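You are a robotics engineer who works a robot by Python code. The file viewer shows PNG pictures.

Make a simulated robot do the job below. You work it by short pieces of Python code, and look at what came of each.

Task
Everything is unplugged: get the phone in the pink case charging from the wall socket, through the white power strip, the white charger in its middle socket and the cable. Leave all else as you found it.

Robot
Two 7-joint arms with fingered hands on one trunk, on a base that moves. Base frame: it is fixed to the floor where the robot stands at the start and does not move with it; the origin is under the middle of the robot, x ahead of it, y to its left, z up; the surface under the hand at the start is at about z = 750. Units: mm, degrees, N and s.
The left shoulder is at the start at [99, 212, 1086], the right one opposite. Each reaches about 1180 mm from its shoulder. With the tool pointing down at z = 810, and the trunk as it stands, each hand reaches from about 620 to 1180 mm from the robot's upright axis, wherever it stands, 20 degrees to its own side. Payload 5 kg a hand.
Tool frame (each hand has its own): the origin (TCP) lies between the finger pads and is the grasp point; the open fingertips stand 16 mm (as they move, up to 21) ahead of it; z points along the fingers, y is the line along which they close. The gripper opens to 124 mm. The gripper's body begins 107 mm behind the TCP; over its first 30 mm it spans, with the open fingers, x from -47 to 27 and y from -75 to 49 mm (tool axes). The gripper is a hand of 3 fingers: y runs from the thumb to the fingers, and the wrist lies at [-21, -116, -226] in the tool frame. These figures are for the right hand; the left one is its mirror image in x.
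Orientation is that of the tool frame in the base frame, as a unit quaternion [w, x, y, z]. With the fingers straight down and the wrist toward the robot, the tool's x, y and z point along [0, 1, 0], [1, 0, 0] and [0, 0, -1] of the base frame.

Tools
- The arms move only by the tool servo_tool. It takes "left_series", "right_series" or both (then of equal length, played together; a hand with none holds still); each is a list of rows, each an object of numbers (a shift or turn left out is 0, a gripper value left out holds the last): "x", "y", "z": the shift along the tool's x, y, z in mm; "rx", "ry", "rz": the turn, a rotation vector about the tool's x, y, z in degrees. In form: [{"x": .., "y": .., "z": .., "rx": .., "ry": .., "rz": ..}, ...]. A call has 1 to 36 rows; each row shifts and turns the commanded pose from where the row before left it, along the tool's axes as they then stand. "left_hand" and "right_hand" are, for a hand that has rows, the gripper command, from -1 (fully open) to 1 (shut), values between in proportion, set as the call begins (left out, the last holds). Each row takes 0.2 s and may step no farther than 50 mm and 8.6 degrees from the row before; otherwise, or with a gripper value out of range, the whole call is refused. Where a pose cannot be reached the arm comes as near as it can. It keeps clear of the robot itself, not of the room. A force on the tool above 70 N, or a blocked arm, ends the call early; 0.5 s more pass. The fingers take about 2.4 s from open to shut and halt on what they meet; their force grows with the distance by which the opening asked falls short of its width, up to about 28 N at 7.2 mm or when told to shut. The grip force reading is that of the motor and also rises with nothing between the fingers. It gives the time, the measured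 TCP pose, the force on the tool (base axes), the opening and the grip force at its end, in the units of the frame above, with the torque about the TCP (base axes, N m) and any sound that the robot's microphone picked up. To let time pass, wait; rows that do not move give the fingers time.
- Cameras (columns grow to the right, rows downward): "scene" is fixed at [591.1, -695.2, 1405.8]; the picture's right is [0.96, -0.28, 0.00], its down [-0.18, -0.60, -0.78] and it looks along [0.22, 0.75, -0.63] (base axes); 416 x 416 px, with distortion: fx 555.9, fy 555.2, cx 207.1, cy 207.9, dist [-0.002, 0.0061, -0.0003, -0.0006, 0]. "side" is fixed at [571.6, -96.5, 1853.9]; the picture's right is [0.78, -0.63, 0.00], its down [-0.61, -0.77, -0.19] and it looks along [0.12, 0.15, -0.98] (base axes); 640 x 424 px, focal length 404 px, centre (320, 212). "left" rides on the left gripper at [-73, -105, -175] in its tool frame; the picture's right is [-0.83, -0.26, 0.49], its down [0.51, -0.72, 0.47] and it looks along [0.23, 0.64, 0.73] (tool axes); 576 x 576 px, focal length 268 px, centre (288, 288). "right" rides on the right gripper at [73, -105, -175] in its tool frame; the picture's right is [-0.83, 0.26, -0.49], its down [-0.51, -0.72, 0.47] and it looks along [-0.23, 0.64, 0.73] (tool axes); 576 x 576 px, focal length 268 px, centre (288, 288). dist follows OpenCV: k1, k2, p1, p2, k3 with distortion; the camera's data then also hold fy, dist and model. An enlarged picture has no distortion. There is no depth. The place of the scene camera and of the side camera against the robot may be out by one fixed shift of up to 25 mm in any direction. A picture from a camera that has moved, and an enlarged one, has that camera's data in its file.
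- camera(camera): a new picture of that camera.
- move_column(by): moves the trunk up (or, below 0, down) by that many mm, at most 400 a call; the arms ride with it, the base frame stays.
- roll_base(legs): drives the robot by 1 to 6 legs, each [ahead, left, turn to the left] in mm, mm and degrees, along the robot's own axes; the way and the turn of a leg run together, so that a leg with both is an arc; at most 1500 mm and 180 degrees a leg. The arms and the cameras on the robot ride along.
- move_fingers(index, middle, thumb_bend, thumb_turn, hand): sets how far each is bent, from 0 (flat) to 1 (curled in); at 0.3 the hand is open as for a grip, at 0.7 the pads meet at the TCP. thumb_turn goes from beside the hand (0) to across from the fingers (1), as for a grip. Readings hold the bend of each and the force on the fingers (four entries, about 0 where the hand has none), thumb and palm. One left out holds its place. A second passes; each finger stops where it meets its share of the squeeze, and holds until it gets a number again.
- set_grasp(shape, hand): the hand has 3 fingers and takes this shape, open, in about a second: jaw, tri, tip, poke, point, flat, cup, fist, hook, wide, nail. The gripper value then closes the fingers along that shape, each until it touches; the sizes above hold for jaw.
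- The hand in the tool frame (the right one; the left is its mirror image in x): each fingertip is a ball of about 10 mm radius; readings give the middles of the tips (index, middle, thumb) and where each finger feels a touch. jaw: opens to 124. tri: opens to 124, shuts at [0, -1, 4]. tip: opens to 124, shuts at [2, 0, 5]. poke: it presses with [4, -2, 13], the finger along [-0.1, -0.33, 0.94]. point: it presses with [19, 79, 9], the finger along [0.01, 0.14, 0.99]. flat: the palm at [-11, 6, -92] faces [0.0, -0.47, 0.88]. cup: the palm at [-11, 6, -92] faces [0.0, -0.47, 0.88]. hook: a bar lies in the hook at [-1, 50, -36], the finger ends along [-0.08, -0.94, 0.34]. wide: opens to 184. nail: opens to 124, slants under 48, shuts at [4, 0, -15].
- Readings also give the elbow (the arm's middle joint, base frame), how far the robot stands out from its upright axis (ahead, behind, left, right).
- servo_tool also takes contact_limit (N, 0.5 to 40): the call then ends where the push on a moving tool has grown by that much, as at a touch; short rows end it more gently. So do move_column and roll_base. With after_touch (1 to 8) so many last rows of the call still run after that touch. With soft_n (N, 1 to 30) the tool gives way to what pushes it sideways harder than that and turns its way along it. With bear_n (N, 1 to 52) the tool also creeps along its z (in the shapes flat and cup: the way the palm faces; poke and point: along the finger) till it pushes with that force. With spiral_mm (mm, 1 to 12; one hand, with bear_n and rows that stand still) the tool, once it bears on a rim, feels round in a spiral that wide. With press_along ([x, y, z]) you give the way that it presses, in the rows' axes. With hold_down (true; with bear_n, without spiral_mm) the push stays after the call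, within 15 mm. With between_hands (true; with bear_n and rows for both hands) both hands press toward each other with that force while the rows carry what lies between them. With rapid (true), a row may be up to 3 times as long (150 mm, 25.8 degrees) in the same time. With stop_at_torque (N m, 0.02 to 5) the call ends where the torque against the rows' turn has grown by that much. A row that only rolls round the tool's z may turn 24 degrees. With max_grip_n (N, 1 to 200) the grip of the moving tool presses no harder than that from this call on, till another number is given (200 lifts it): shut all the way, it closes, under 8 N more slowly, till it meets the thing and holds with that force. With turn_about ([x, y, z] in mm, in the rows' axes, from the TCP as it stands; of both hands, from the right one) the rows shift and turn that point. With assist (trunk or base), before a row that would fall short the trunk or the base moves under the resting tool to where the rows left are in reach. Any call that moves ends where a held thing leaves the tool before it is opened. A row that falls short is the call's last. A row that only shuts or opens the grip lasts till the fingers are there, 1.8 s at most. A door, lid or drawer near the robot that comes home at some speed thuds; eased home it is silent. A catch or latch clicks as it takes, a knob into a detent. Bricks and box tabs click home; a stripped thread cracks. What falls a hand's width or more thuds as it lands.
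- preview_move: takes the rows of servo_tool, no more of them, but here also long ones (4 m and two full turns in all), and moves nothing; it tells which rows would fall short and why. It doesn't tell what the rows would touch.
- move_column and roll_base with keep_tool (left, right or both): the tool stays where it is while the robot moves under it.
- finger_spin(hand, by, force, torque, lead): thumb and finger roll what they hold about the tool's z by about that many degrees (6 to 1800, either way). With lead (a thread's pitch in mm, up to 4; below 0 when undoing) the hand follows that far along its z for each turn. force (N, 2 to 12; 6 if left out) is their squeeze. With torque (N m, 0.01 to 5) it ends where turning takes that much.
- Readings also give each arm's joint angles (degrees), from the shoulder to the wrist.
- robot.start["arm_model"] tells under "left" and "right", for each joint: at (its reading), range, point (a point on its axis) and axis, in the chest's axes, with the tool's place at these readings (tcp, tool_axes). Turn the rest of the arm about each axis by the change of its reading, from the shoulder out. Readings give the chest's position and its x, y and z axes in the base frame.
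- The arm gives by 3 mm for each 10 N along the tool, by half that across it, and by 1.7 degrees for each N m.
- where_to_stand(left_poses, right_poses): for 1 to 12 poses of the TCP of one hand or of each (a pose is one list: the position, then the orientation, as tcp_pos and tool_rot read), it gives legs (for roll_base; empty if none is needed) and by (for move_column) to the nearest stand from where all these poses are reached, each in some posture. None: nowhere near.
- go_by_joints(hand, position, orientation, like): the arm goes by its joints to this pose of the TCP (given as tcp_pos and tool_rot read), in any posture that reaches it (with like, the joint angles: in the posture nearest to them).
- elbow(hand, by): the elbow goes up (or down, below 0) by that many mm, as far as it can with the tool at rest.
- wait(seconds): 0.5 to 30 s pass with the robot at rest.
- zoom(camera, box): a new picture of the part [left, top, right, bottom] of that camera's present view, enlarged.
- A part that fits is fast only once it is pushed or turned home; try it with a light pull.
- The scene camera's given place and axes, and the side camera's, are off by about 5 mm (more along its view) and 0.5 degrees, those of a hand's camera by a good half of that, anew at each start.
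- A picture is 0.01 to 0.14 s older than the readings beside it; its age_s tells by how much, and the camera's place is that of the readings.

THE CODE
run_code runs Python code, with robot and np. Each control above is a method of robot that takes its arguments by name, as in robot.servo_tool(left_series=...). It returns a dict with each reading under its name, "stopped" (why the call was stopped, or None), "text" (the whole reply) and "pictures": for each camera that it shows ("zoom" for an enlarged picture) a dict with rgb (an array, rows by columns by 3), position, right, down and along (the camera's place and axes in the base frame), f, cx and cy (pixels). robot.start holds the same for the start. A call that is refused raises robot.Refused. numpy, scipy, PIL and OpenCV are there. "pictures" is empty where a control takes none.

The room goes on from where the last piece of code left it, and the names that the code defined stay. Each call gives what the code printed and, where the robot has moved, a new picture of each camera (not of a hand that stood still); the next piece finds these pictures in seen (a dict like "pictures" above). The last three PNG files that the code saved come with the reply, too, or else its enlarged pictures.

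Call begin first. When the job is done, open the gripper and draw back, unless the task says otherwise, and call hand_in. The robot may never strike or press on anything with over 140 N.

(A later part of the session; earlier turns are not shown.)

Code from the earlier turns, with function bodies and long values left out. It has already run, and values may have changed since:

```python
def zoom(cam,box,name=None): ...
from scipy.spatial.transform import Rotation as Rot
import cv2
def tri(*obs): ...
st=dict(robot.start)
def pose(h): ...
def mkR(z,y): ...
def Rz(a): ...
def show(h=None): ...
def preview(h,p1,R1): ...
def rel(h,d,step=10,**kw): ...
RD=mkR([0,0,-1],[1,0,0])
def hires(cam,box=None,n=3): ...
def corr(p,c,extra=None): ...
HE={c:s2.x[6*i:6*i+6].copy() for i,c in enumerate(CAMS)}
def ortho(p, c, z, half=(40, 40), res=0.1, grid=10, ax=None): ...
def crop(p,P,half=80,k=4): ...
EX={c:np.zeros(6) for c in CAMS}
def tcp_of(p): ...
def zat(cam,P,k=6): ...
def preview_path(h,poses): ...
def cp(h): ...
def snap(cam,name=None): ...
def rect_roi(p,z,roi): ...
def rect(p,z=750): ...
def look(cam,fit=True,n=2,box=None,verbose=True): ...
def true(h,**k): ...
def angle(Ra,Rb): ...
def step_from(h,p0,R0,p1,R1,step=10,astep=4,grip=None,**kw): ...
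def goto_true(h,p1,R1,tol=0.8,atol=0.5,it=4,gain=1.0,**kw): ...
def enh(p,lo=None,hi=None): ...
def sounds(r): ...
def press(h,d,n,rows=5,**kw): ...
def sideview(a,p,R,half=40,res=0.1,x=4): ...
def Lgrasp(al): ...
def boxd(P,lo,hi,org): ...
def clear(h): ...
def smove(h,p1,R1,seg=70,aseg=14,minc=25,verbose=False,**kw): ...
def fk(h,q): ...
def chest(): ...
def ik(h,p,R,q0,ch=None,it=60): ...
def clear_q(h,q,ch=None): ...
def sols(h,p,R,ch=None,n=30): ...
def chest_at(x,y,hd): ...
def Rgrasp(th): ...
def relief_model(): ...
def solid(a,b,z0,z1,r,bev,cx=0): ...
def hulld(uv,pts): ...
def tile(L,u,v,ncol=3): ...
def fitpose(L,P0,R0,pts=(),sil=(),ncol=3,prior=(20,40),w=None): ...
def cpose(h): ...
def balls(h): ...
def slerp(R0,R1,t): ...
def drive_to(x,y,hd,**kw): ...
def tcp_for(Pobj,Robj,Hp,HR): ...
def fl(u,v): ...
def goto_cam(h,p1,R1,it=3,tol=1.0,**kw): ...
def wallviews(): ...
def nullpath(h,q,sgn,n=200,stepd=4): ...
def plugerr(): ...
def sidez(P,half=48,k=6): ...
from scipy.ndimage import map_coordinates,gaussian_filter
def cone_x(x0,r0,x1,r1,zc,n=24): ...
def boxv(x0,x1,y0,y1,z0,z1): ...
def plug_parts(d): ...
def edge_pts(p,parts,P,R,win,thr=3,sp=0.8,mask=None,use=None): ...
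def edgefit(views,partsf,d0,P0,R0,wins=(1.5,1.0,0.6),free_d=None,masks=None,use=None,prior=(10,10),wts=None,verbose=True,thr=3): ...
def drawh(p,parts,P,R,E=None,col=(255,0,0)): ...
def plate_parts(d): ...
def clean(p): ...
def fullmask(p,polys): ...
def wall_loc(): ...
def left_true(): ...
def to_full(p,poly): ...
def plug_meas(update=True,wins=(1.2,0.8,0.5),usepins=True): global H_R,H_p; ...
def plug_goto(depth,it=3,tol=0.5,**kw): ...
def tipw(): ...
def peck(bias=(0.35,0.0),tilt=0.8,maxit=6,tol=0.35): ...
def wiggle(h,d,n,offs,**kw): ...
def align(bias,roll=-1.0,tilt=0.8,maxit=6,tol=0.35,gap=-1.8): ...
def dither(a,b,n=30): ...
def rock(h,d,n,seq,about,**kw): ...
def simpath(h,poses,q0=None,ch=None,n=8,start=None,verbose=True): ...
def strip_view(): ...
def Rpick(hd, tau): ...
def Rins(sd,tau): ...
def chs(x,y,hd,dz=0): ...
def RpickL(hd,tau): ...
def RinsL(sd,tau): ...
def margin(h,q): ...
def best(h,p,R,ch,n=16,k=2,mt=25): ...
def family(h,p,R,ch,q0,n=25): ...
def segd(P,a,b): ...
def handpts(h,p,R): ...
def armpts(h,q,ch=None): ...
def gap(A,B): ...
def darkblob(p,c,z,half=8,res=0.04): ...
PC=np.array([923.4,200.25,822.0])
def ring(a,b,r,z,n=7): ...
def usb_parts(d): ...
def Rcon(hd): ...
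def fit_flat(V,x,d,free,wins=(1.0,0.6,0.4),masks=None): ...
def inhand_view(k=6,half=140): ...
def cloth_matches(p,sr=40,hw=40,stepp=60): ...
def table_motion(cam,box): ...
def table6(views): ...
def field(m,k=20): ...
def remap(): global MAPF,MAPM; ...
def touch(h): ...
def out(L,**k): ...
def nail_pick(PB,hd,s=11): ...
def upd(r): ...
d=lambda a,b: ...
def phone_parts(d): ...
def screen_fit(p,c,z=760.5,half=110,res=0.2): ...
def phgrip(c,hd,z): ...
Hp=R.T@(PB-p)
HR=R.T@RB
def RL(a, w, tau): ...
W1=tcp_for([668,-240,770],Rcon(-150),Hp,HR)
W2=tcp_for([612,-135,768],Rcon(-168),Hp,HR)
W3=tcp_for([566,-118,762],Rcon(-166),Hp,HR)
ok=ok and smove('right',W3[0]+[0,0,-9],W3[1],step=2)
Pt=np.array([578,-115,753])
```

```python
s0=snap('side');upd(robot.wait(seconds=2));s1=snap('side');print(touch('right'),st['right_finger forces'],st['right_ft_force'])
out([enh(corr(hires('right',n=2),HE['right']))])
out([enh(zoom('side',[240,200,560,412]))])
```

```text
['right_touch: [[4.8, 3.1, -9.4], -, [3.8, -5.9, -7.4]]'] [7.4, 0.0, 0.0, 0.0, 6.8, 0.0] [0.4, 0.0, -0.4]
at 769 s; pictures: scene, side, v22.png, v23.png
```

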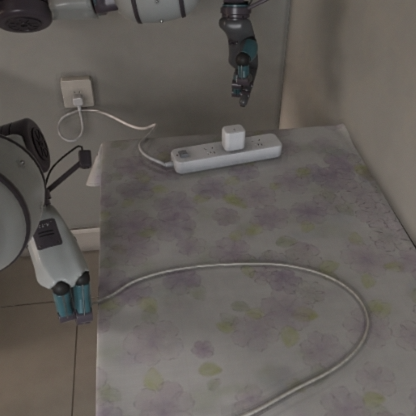

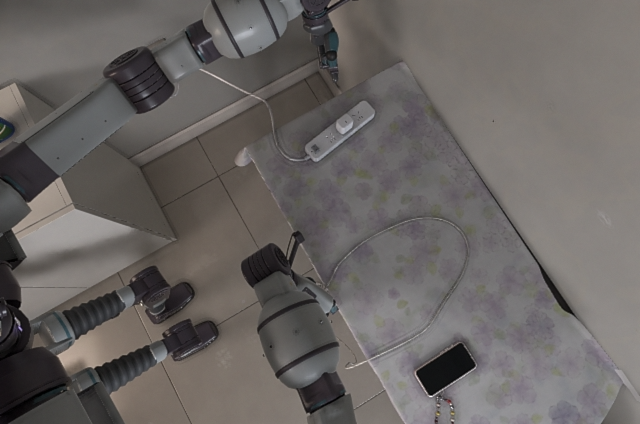

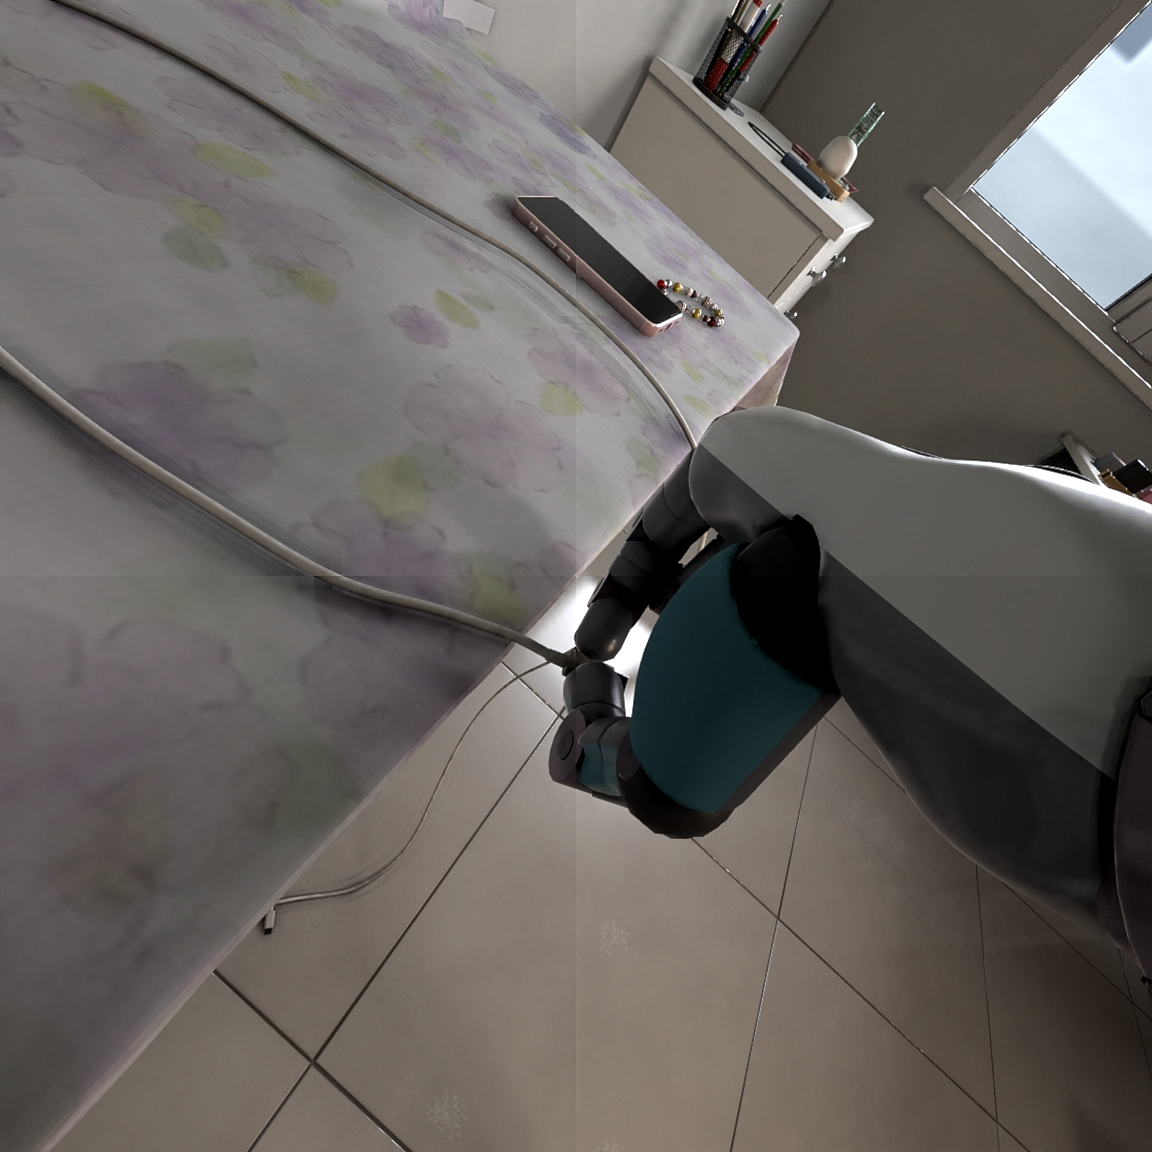

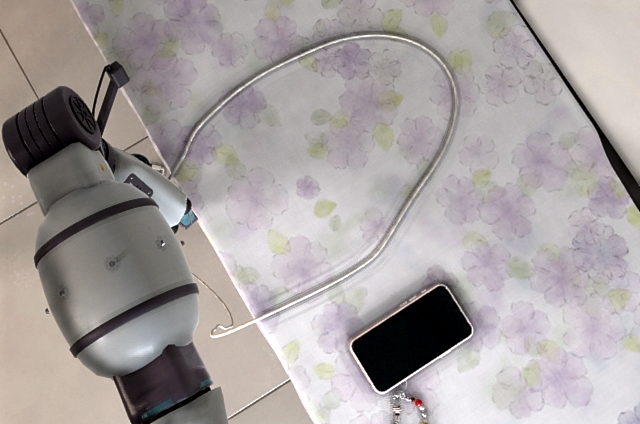

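```python
def cable_far(p):
    o=ortho(p,[900,-220],752,half=(150,20),res=0.25,grid=0);g=gaussian_filter(cv2.cvtColor(o,cv2.COLOR_RGB2GRAY).astype(float),2)[:,78:82].mean(1)
    g=g-gaussian_filter(g,12);return 1050-0.25*g.argmax()
for i in range(4):
    print(st['clock'],cable_far(zat('side',[930,-220,752],k=6)));upd(robot.wait(seconds=2))
print(touch('right'))
```

```text
768.9 782.0
770.9 782.0
772.9 782.0
774.9 782.0
['right_touch: [[3.5, 3.7, -9.6], -, [3.3, -5.5, -7.3]]']
at 777 s; pictures: scene, side, 2301_zoom.png, 2304_zoom.png, 2307_zoom.png
```

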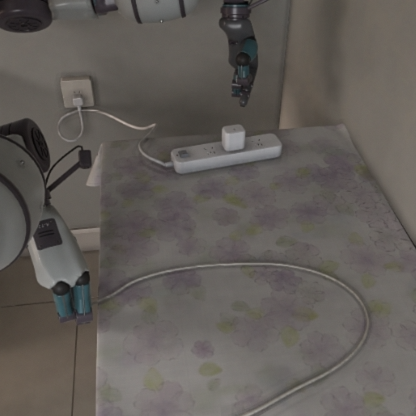

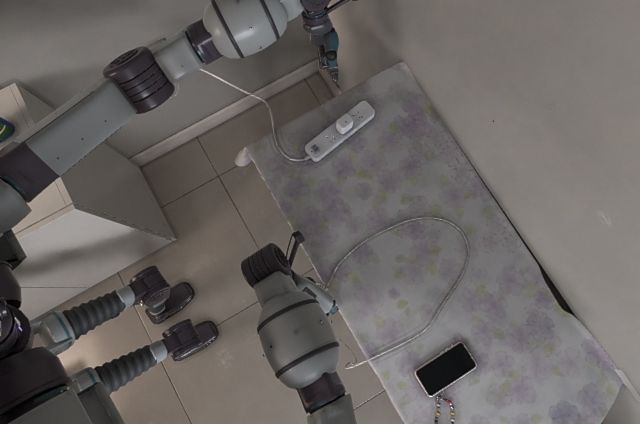

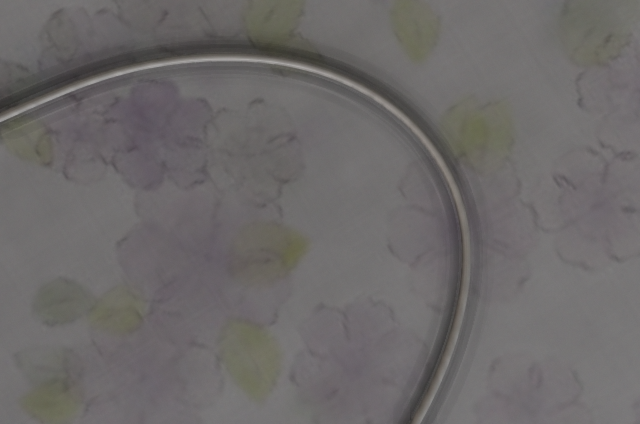

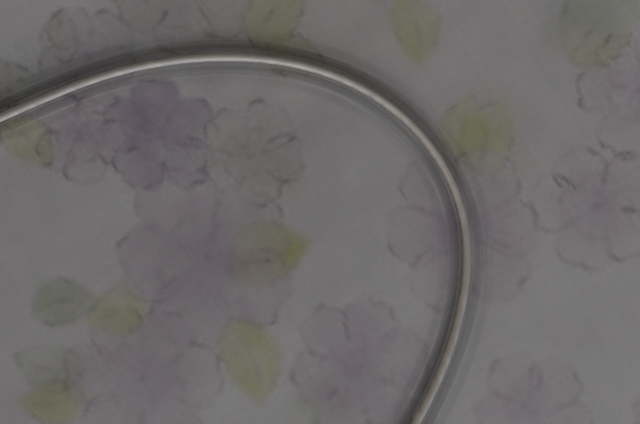

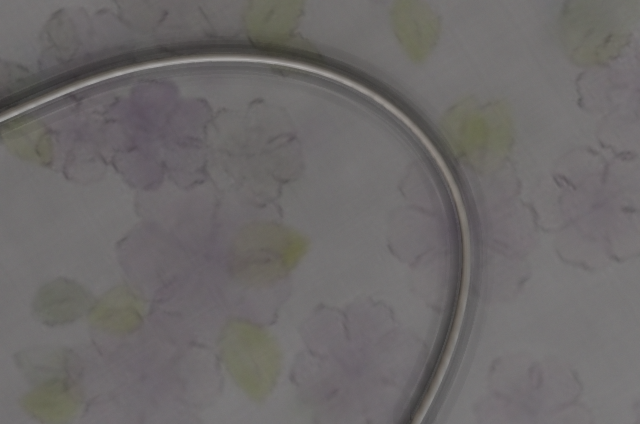

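```python
r=upd(robot.servo_tool(right_series=[{}]*5,right_hand=0.55,max_grip_n=200))
a1=zat('right',Pt,k=4)
out([enh(a1)]);show('right')
```

```text
right p [ 573.3 -117.5  745. ] z [ 0.03 -0.07 -1.  ] y [ 0.16 -0.98  0.07] F [0.3, 0.0, -1.2] M [-0.01, 0.01, -0.02] w 27.4 g 0.0 
   j [110.2, 47.8, -104.7, 126.6, 53.0, -114.5, 157.8] el [408.2, -402.6, 1077.9] ff [0.1, 0.0, 0.1, 0.1, 0.1, 0.1]
at 779 s; pictures: scene, right, side, v24.png
```

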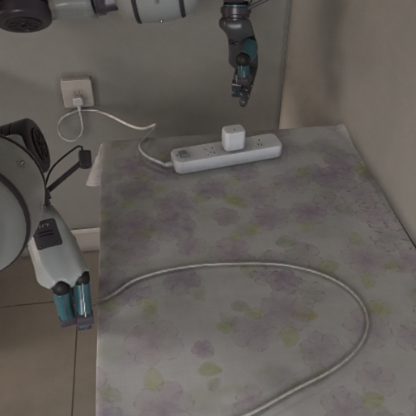

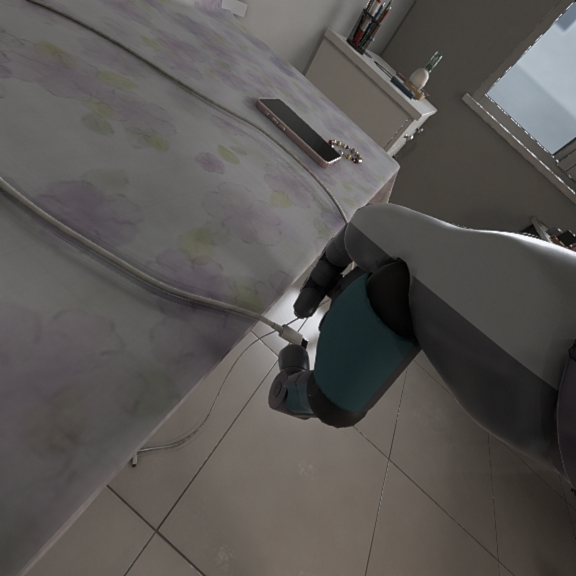

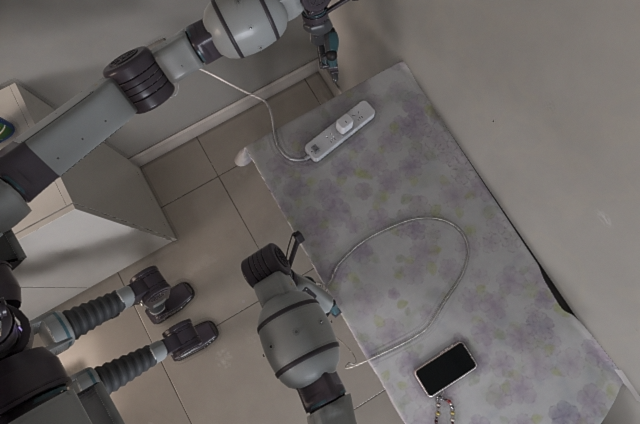

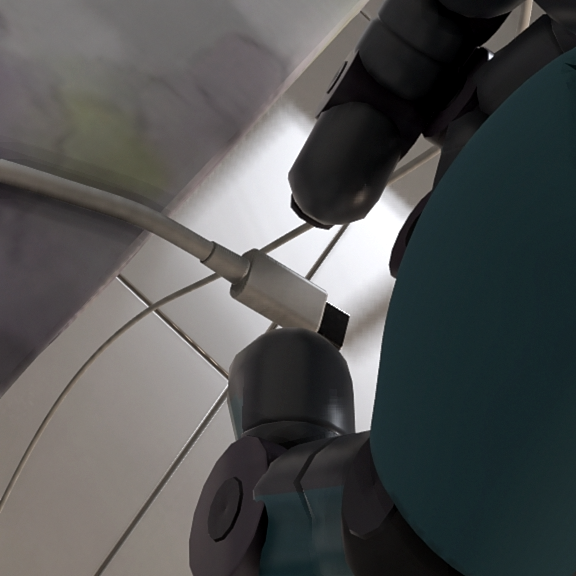

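```python
rel('right',[0,0,30],step=5)
ok=smove('right',[640,-330,880],Rz(-10)@RD,verbose=True);show('right')
upd(robot.set_grasp(shape='tip',hand='left'));upd(robot.servo_tool(left_series=[{}]*2,left_hand=0.55,max_grip_n=200));print(st['left_fingertips'],st['left_width'])
Rg=RL(Rz(-166)@[1,0,0],Rz(-76)@[1,0,0],45)
pl,Rl=pose('left')
poses=[(pl+[-10,10,130],Rl),(np.array([800,130,930.]),slerp(Rl,Rg,0.5)),(np.array([600,-110,830.]),Rg)]
simpath('left',poses);print(preview_path('left',poses))
```

```text
[ 583.2 -153.4  792.4] [369.9, -439.5, 1130.4] {'cab': 591, 'items': 509, 'table': 184, 'wallL': 831} [-0.2, -0.5, 0.9]
   [ 593.4 -188.7  809.3] [311.4, -473.8, 1144.9] {'cab': 592, 'items': 508, 'table': 203, 'wallL': 868} [0.4, -0.2, 0.8]
   [ 607.  -223.7  826.2] [255.0, -498.8, 1155.0] {'cab': 592, 'items': 508, 'table': 221, 'wallL': 887} [0.7, 0.2, -0.4]
   [ 616.5 -258.8  845.5] [196.7, -513.8, 1162.1] {'cab': 592, 'items': 508, 'table': 242, 'wallL': 887} [-1.1, 0.0, 0.5]
   [ 626.5 -293.3  861.5] [154.2, -522.4, 1160.0] {'cab': 592, 'items': 508, 'table': 260, 'wallL': 887} [0.0, -0.2, 0.0]
   [ 638.2 -331.3  881.2] [126.0, -525.7, 1160.8] {'cab': 592, 'items': 508, 'table': 281, 'wallL': 887} [0.0, -0.5, 0.6]
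right p [ 638.2 -331.3  881.2] z [ 0. -0. -1.] y [ 0.98 -0.18  0.  ] F [0.0, -0.5, 0.6] M [0.06, -0.01, -0.01] w 27.4 g 0.0 
   j [128.7, 86.2, -103.9, 121.3, 57.9, -57.4, 51.4] el [126.0, -525.7, 1160.8] ff [0.0, 0.1, 0.0, 0.1, 0.0, 0.0]
[[-2.8, 23.7, 5.0], [13.0, -5.1, -56.3], [0.1, -23.8, 3.1]] 29.2
[970. 334. 947.] [ 106.   26.  -42.   49.   68. -107.   84.] {'cab': 254, 'items': 111, 'table': 266, 'wallL': 252} [ 568.  531. 1060.]
[800. 130. 930.] [ 87.  24. -36.  82.  82. -94.  52.] {'cab': 199, 'items': 88, 'table': 210, 'wallL': 236} [517. 524. 927.]
[ 600. -110.  830.] [ 76.   6. -46.  86.  85. -84.   1.] {'cab': 163, 'items': 85, 'table': 84, 'wallL': 279} [476. 370. 834.]
every row is in reach
left fingertips at the last pose, as now bent (base frame): [[601.0, -134.0, 827.0], [647.0, -93.0, 860.0], [593.0, -87.0, 827.0]]
at 792 s; pictures: scene, right, left, side
```

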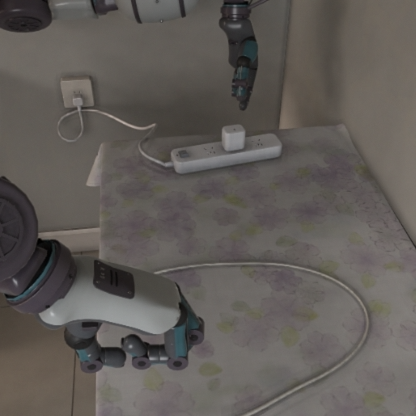

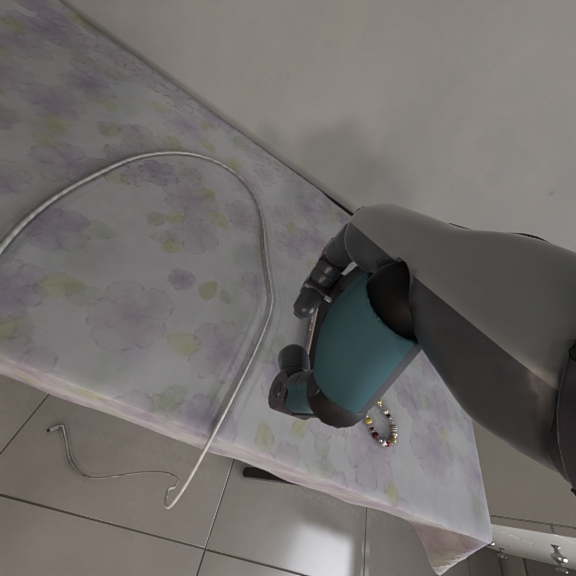

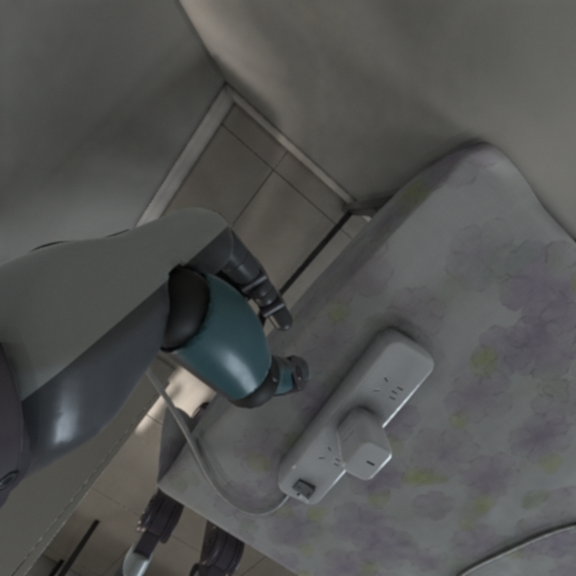

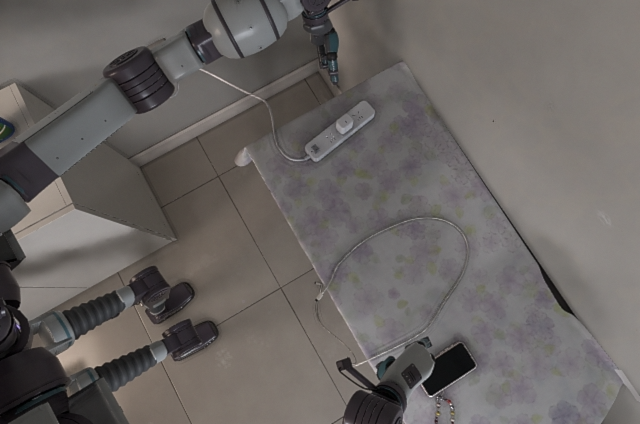

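```python
remap();look('left')
print(darkblob(zat('left',PC,k=6),PC[:2],822.0)[:3],darkblob(zat('side',PC,k=8),PC[:2],822.0)[:3],darkblob(zat('scene',PC,k=6),PC[:2],822.0)[:3])
Pt=np.array([578,-115,750]);vS=clean(enh(crop(zat('side',Pt,k=8),Pt,half=100,k=3)))
ok=smove('right',[640,-400,900],Rz(45)@RD)
for ps_ in poses: ok=ok and smove('left',*ps_)
show();look('left');look('right')
vL=clean(enh(crop(zat('left',Pt,k=6),Pt,half=150,k=2)));vR=clean(enh(crop(zat('right',Pt,k=6),Pt,half=150,k=2)))
out([vL,vR,vS])
```

```text
locate left 98 med 0.034 corr [-0.03  0.25  0.29 -0.05 -0.09  0.11]
(array([923.38, 200.5 , 822.  ]), np.float64(0.8876619288332781), array([2.28, 7.9 ])) (array([923.36, 200.25, 822.  ]), np.float64(1.1035522543336145), array([2.34, 7.92])) (array([923.05, 200.01, 822.  ]), np.float64(1.7977490693286027), array([2.37, 7.84]))
left p [ 598.7 -109.   829.2] z [-0.69 -0.16 -0.7 ] y [ 0.24 -0.97 -0.01] F [0.1, 0.4, 1.0] M [0.05, -0.01, -0.01] w 27.2 g 0.1 
   j [75.8, 5.3, -45.4, 85.7, 84.8, -84.7, 1.3] el [474.4, 370.8, 832.5] ff [0.0, 0.0, 0.0, 0.0, 0.1, 0.0]
right p [ 640.4 -399.   897.9] z [ 0.  0. -1.] y [0.71 0.71 0.  ] F [-0.4, 1.0, 0.4] M [-0.03, -0.02, -0.01] w 27.4 g 0.0 
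   j [125.5, 85.7, -98.0, 98.3, 114.9, -56.6, -45.2] el [131.3, -525.0, 1159.1] ff [0.0, 0.1, 0.0, 0.1, 0.0, 0.0]
locate left 58 med 0.052 corr [ 0.08  1.11 -1.3  -0.02  0.08 -0.  ]
locate right 175 med 0.043 corr [ 0.9  -1.16 -0.94  0.05 -0.07 -0.07]
at 812 s; pictures: scene, right, left, side, v25.png
```

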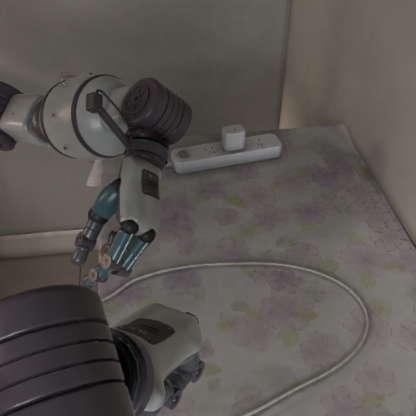

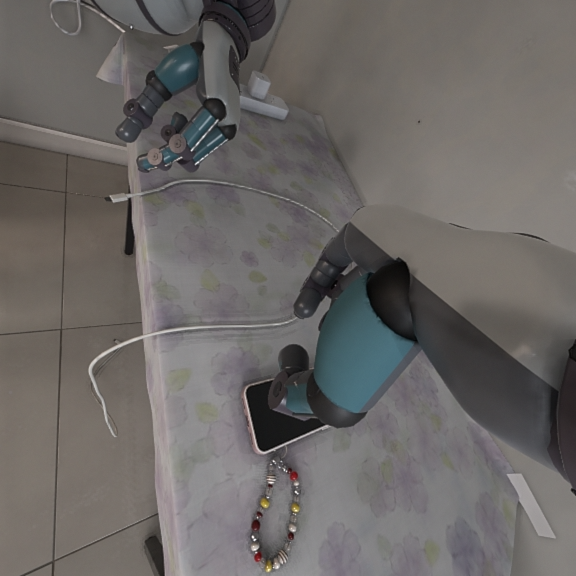

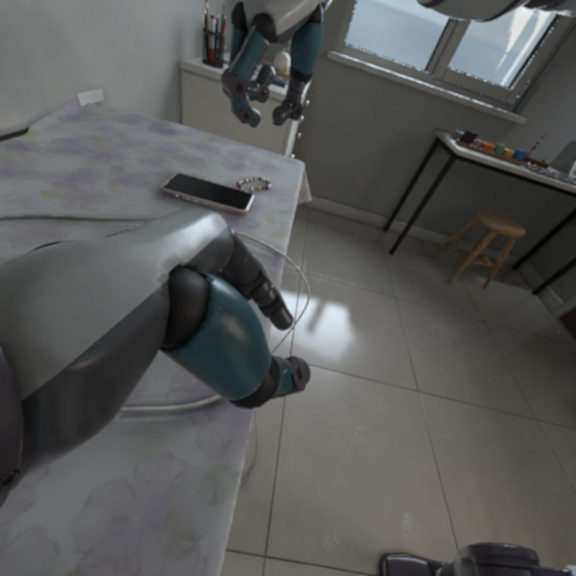

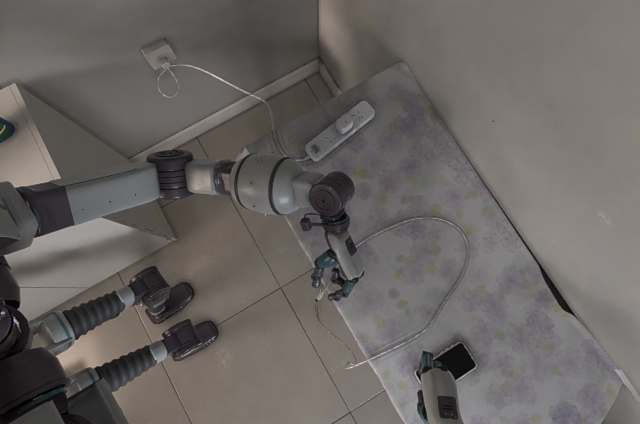

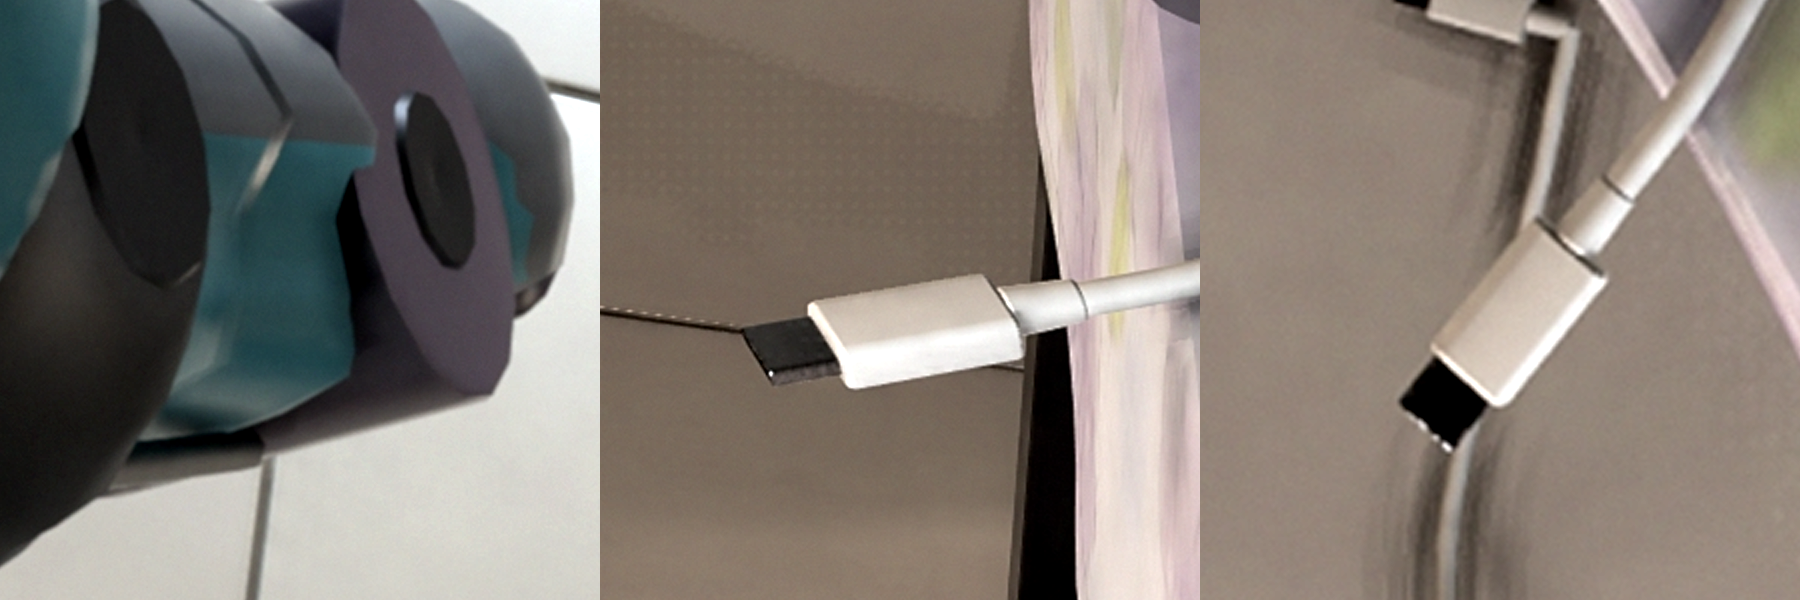

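```python
PC=np.array([923.3,200.3,822.0]);SD=1.0
Pf=tri((vR,830-600,346),(vS,1468-1200,378));Pr=tri((vR,1082-600,299),(vS,1619-1200,190));print(Pf,Pr)
a_=Pf[0]-Pr[0];R0=mkR(a_/np.linalg.norm(a_),[0,0,1])
d0=np.array([10.7,6.2,18.7,2.2,8.25,2.4,7.0,7.8,2.85,2.4])
PB,RB,d1,E=edgefit([vR,vS],usb_parts,d0,Pf[0],R0,wins=(1.2,0.8,0.5,0.4),prior=(3,12),free_d=[0,1,2,3,6,7]);print(PB,RB,d1)
out([drawh(v,usb_parts(d1),PB,RB,e) for v,e in zip([vR,vS],E)])
```

```text
(array([ 570.17, -119.18,  746.85]), array([0.19, 0.19])) (array([ 596.1 , -113.69,  750.6 ]), array([0.26, 0.26]))
edgefit n [110, 102] med 0.047 dP [-0.1   0.26 -0.42] dR [-3.42 -0.14 -0.5 ]
[ 570.06 -118.92  746.43] [[ 0.2  -0.14 -0.97]
 [-0.98  0.03 -0.2 ]
 [ 0.06  0.99 -0.13]] [10.74  3.59 18.39  0.6   8.25  2.4   6.89  8.12  2.85  2.4 ]
at 812 s; pictures: v26.png
```

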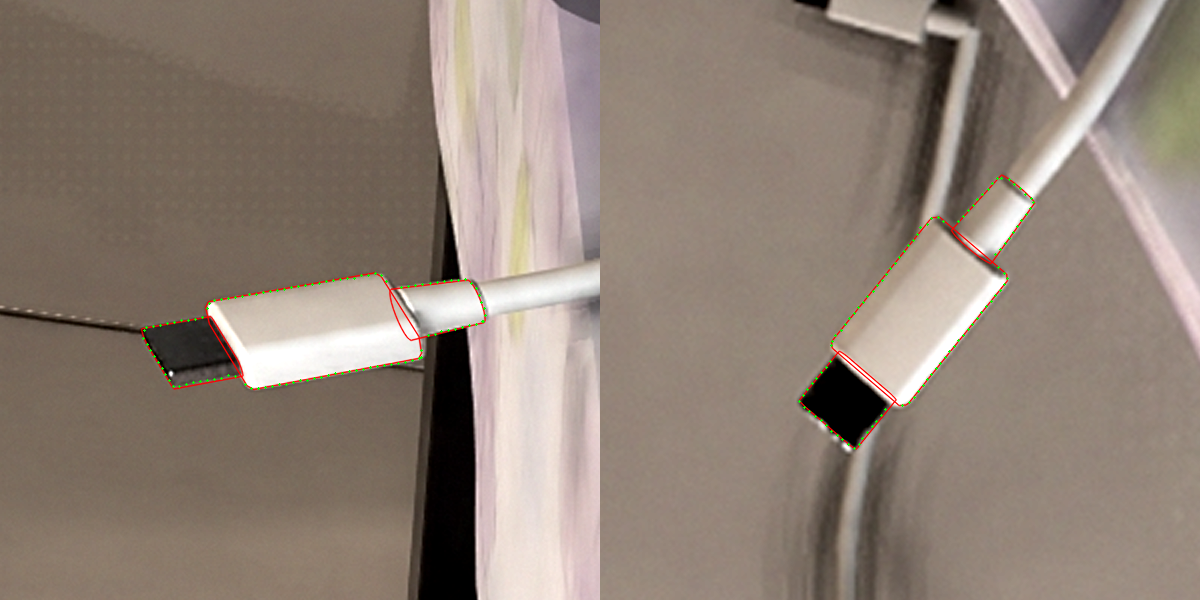

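```python
dusb=np.array([10.74,5.8,18.5,2.2,8.25,2.4,6.9,8.1,2.85,2.4])
PB,RB,_,E=edgefit([vR,vS],usb_parts,dusb,PB,RB,wins=(0.8,0.5,0.4),prior=(3,12));print(PB,RB)
UL=np.array([-3.0,31.3,1.7]);QL=Rot.align_vectors([[0,1,0]],[UL/np.linalg.norm(UL)])[0].as_matrix();ML=np.array([-1.3,-0.6,4.3])
tau=42
w=RB[:,0]*np.sign(-RB[1,0]);Rg=RL(RB[:,2],w,tau)@QL;G=PB-13*RB[:,2];pg=G-Rg@ML
print(Rg,simpath('left',[(pg+[0,0,30],Rg),(pg,Rg)]))
smove('left',pg+[0,0,30],Rg)
p,R=goto_true('left',pg+[0,0,14],Rg,it=1)
step_from('left',p,R,pg,Rg,step=3,contact_limit=1.5)
p,R=goto_true('left',pg,Rg,it=2,tol=0.6,contact_limit=1.5)
ft=np.array(st['left_fingertips']);print((p+ft@R.T-G)@RB,clear('left'))
look('right',verbose=False)
vL=zat('left',G,k=5);vR=zat('right',G,k=8);vS=zat('side',G,k=10)
out([enh(vL),enh(vR),enh(vS)])
```

```text
edgefit n [108, 102] med 0.052 dP [-0.03  0.01  0.03] dR [-3.22 -0.32 -0.45]
[ 570.04 -118.91  746.46] [[ 0.19 -0.14 -0.97]
 [-0.97  0.09 -0.2 ]
 [ 0.11  0.99 -0.12]]
[ 586. -115.  781.] [ 70.   8. -47.  93.  75. -75.  -3.] {'cab': 130, 'items': 83, 'table': 65, 'wallL': 404} [439. 395. 800.]
[ 586. -115.  751.] [ 69.   8. -48.  91.  75. -74.  -6.] {'cab': 122, 'items': 81, 'table': 48, 'wallL': 404} [429. 396. 792.]
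[[ 0.79  0.3  -0.53]
 [ 0.18 -0.95 -0.25]
 [-0.58  0.1  -0.81]] [ 68.59   8.25 -47.82  91.3   75.03 -73.86  -5.51]
locate: too few 2
  left err [ -0.3    1.51 -16.51] 0.3
locate: too few 2
  left err [-0.86  0.32  0.16] 0.33
locate: too few 0
  left err [ 0.   -2.01  0.88] 0.22
locate: too few 0
  left err [ 1.84 -0.13 -2.06] 0.28
locate: too few 1
  left err [-1.49  1.25 -0.31] 0.47
[[ 25.67  -0.34  -3.25]
 [ -7.75  35.81 -51.49]
 [-22.77   0.61  -0.19]] {'cab': 123, 'items': 81, 'table': 46, 'wallL': 402}
at 816 s; pictures: scene, left, side, v27.png
```

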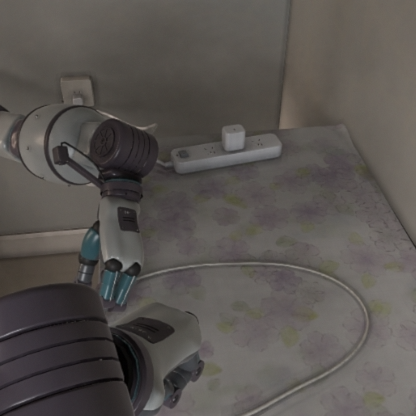

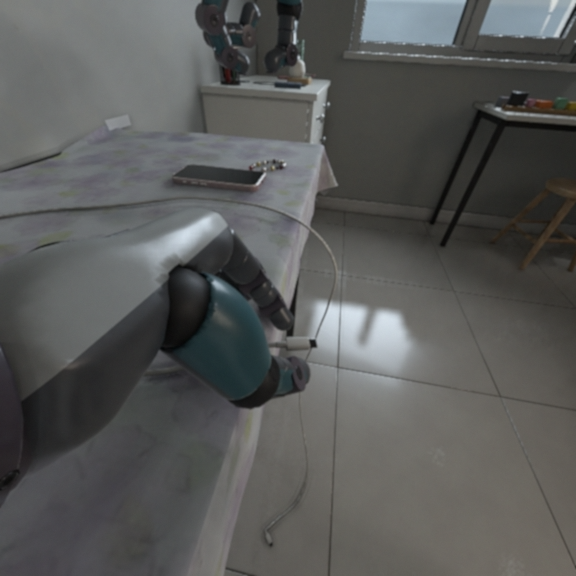

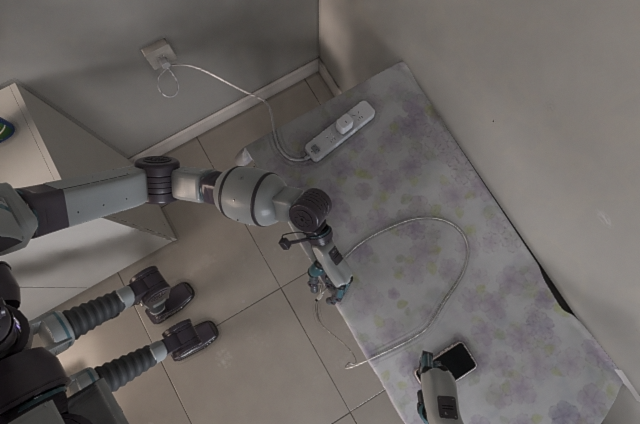

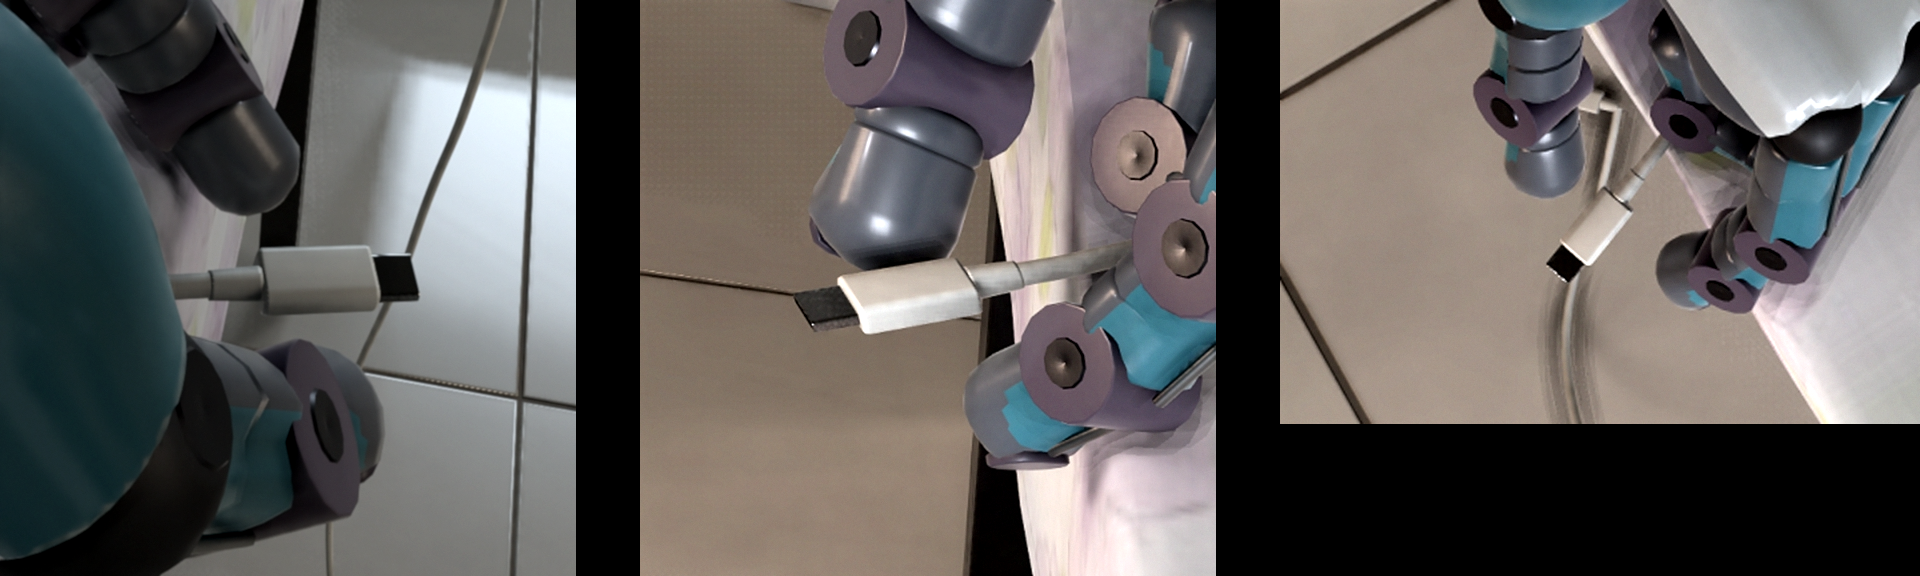

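```python
th=tri((vR,240,207),(vS,263,160));ix=tri((vR,386,400),(vS,413,272));print(th,ix)
print((th[0]-G)@RB,(ix[0]-G)@RB)
upd(robot.servo_tool(left_series=[{}]*3,left_hand=0.72));print(st['left_width'],st['left_fingertips'])
vL=zat('left',G,k=5);vR=zat('right',G,k=8);vS=zat('side',G,k=10)
out([enh(vL),enh(vR),enh(vS)])
```

```text
(array([578.65, -94.72, 745.32]), array([0.27, 0.27])) (array([ 591.38, -142.36,  750.79]), array([0.02, 0.02]))
[-22.08  -0.24  -0.16] [27.42 -0.87 -3.48]
15.1 [[-1.1, 17.6, 4.8], [12.4, -3.6, -55.4], [-0.3, -20.5, 3.9]]
at 817 s; pictures: scene, left, side, v28.png
```

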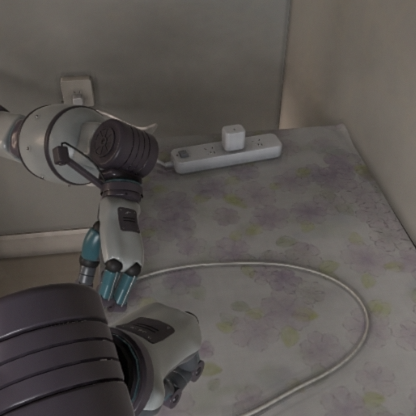

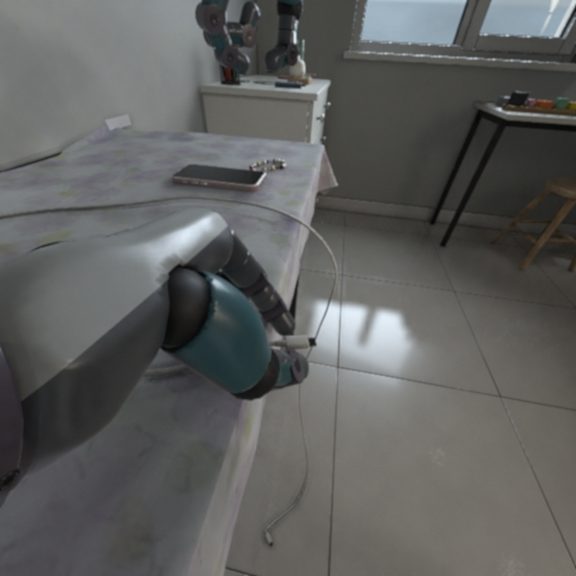

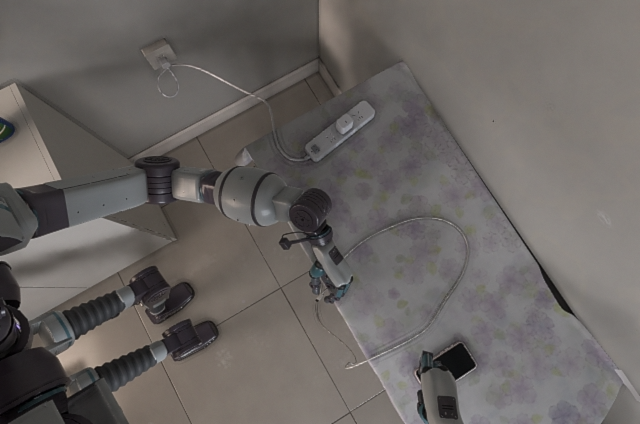

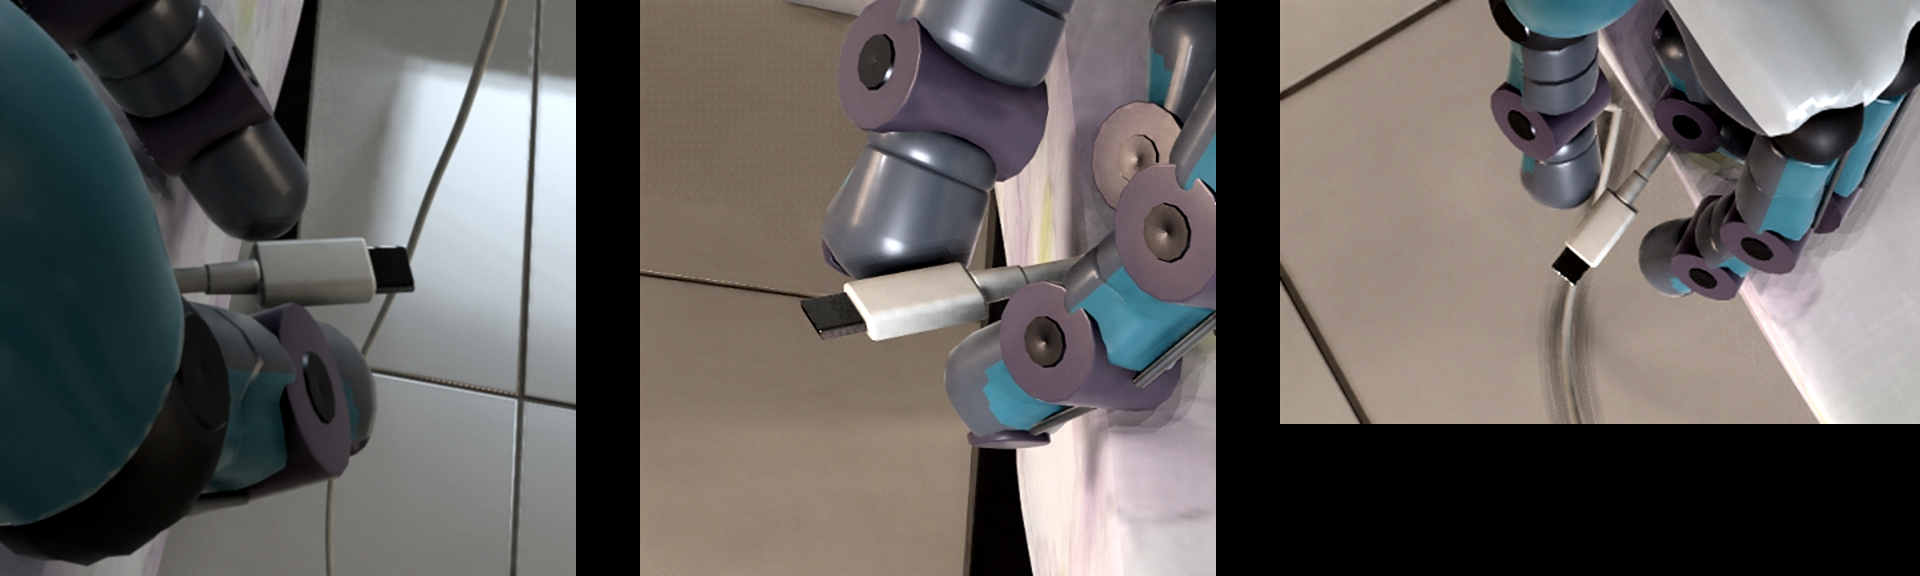

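```python
th=tri((vR,253,228),(vS,279,172));ix=tri((vR,367,378),(vS,396,260));print((th[0]-G)@RB,(ix[0]-G)@RB)
mid=((th[0]+ix[0])/2-G)@RB;print(mid)
rel('left',RB@(np.array([0.5,0,0.3])-mid),step=1)
r=upd(robot.servo_tool(left_series=[{}]*8,left_hand=1,max_grip_n=7));show('left');print(touch('left'),st['left_fingertips'])
vL=zat('left',G,k=6);vR=zat('right',G,k=8);vS=zat('side',G,k=10)
out([enh(vL),enh(vR),enh(vS)])
```

```text
[-16.83  -0.47  -0.34] [21.93 -0.69 -2.88]
[ 2.55 -0.58 -1.61]
left p [ 584.8 -114.1  750.5] z [-0.53 -0.26 -0.81] y [ 0.3  -0.95  0.11] F [-0.6, 0.0, 0.1] M [0.03, -0.01, 0.0] w 4.9 g 7.1 
   j [68.7, 8.8, -48.3, 91.9, 75.1, -73.3, -5.3] el [431.2, 398.9, 794.7] ff [6.9, 0.0, 0.0, 0.0, 6.6, 0.1]
['left_touch: [[-3.5, 6.1, 3.3], -, [-1.4, -4.7, 3.2]]'] [[-2.8, 13.1, 4.8], [13.2, -4.1, -69.7], [0.6, -12.8, 4.0]]
at 821 s; pictures: scene, left, side, v29.png
```

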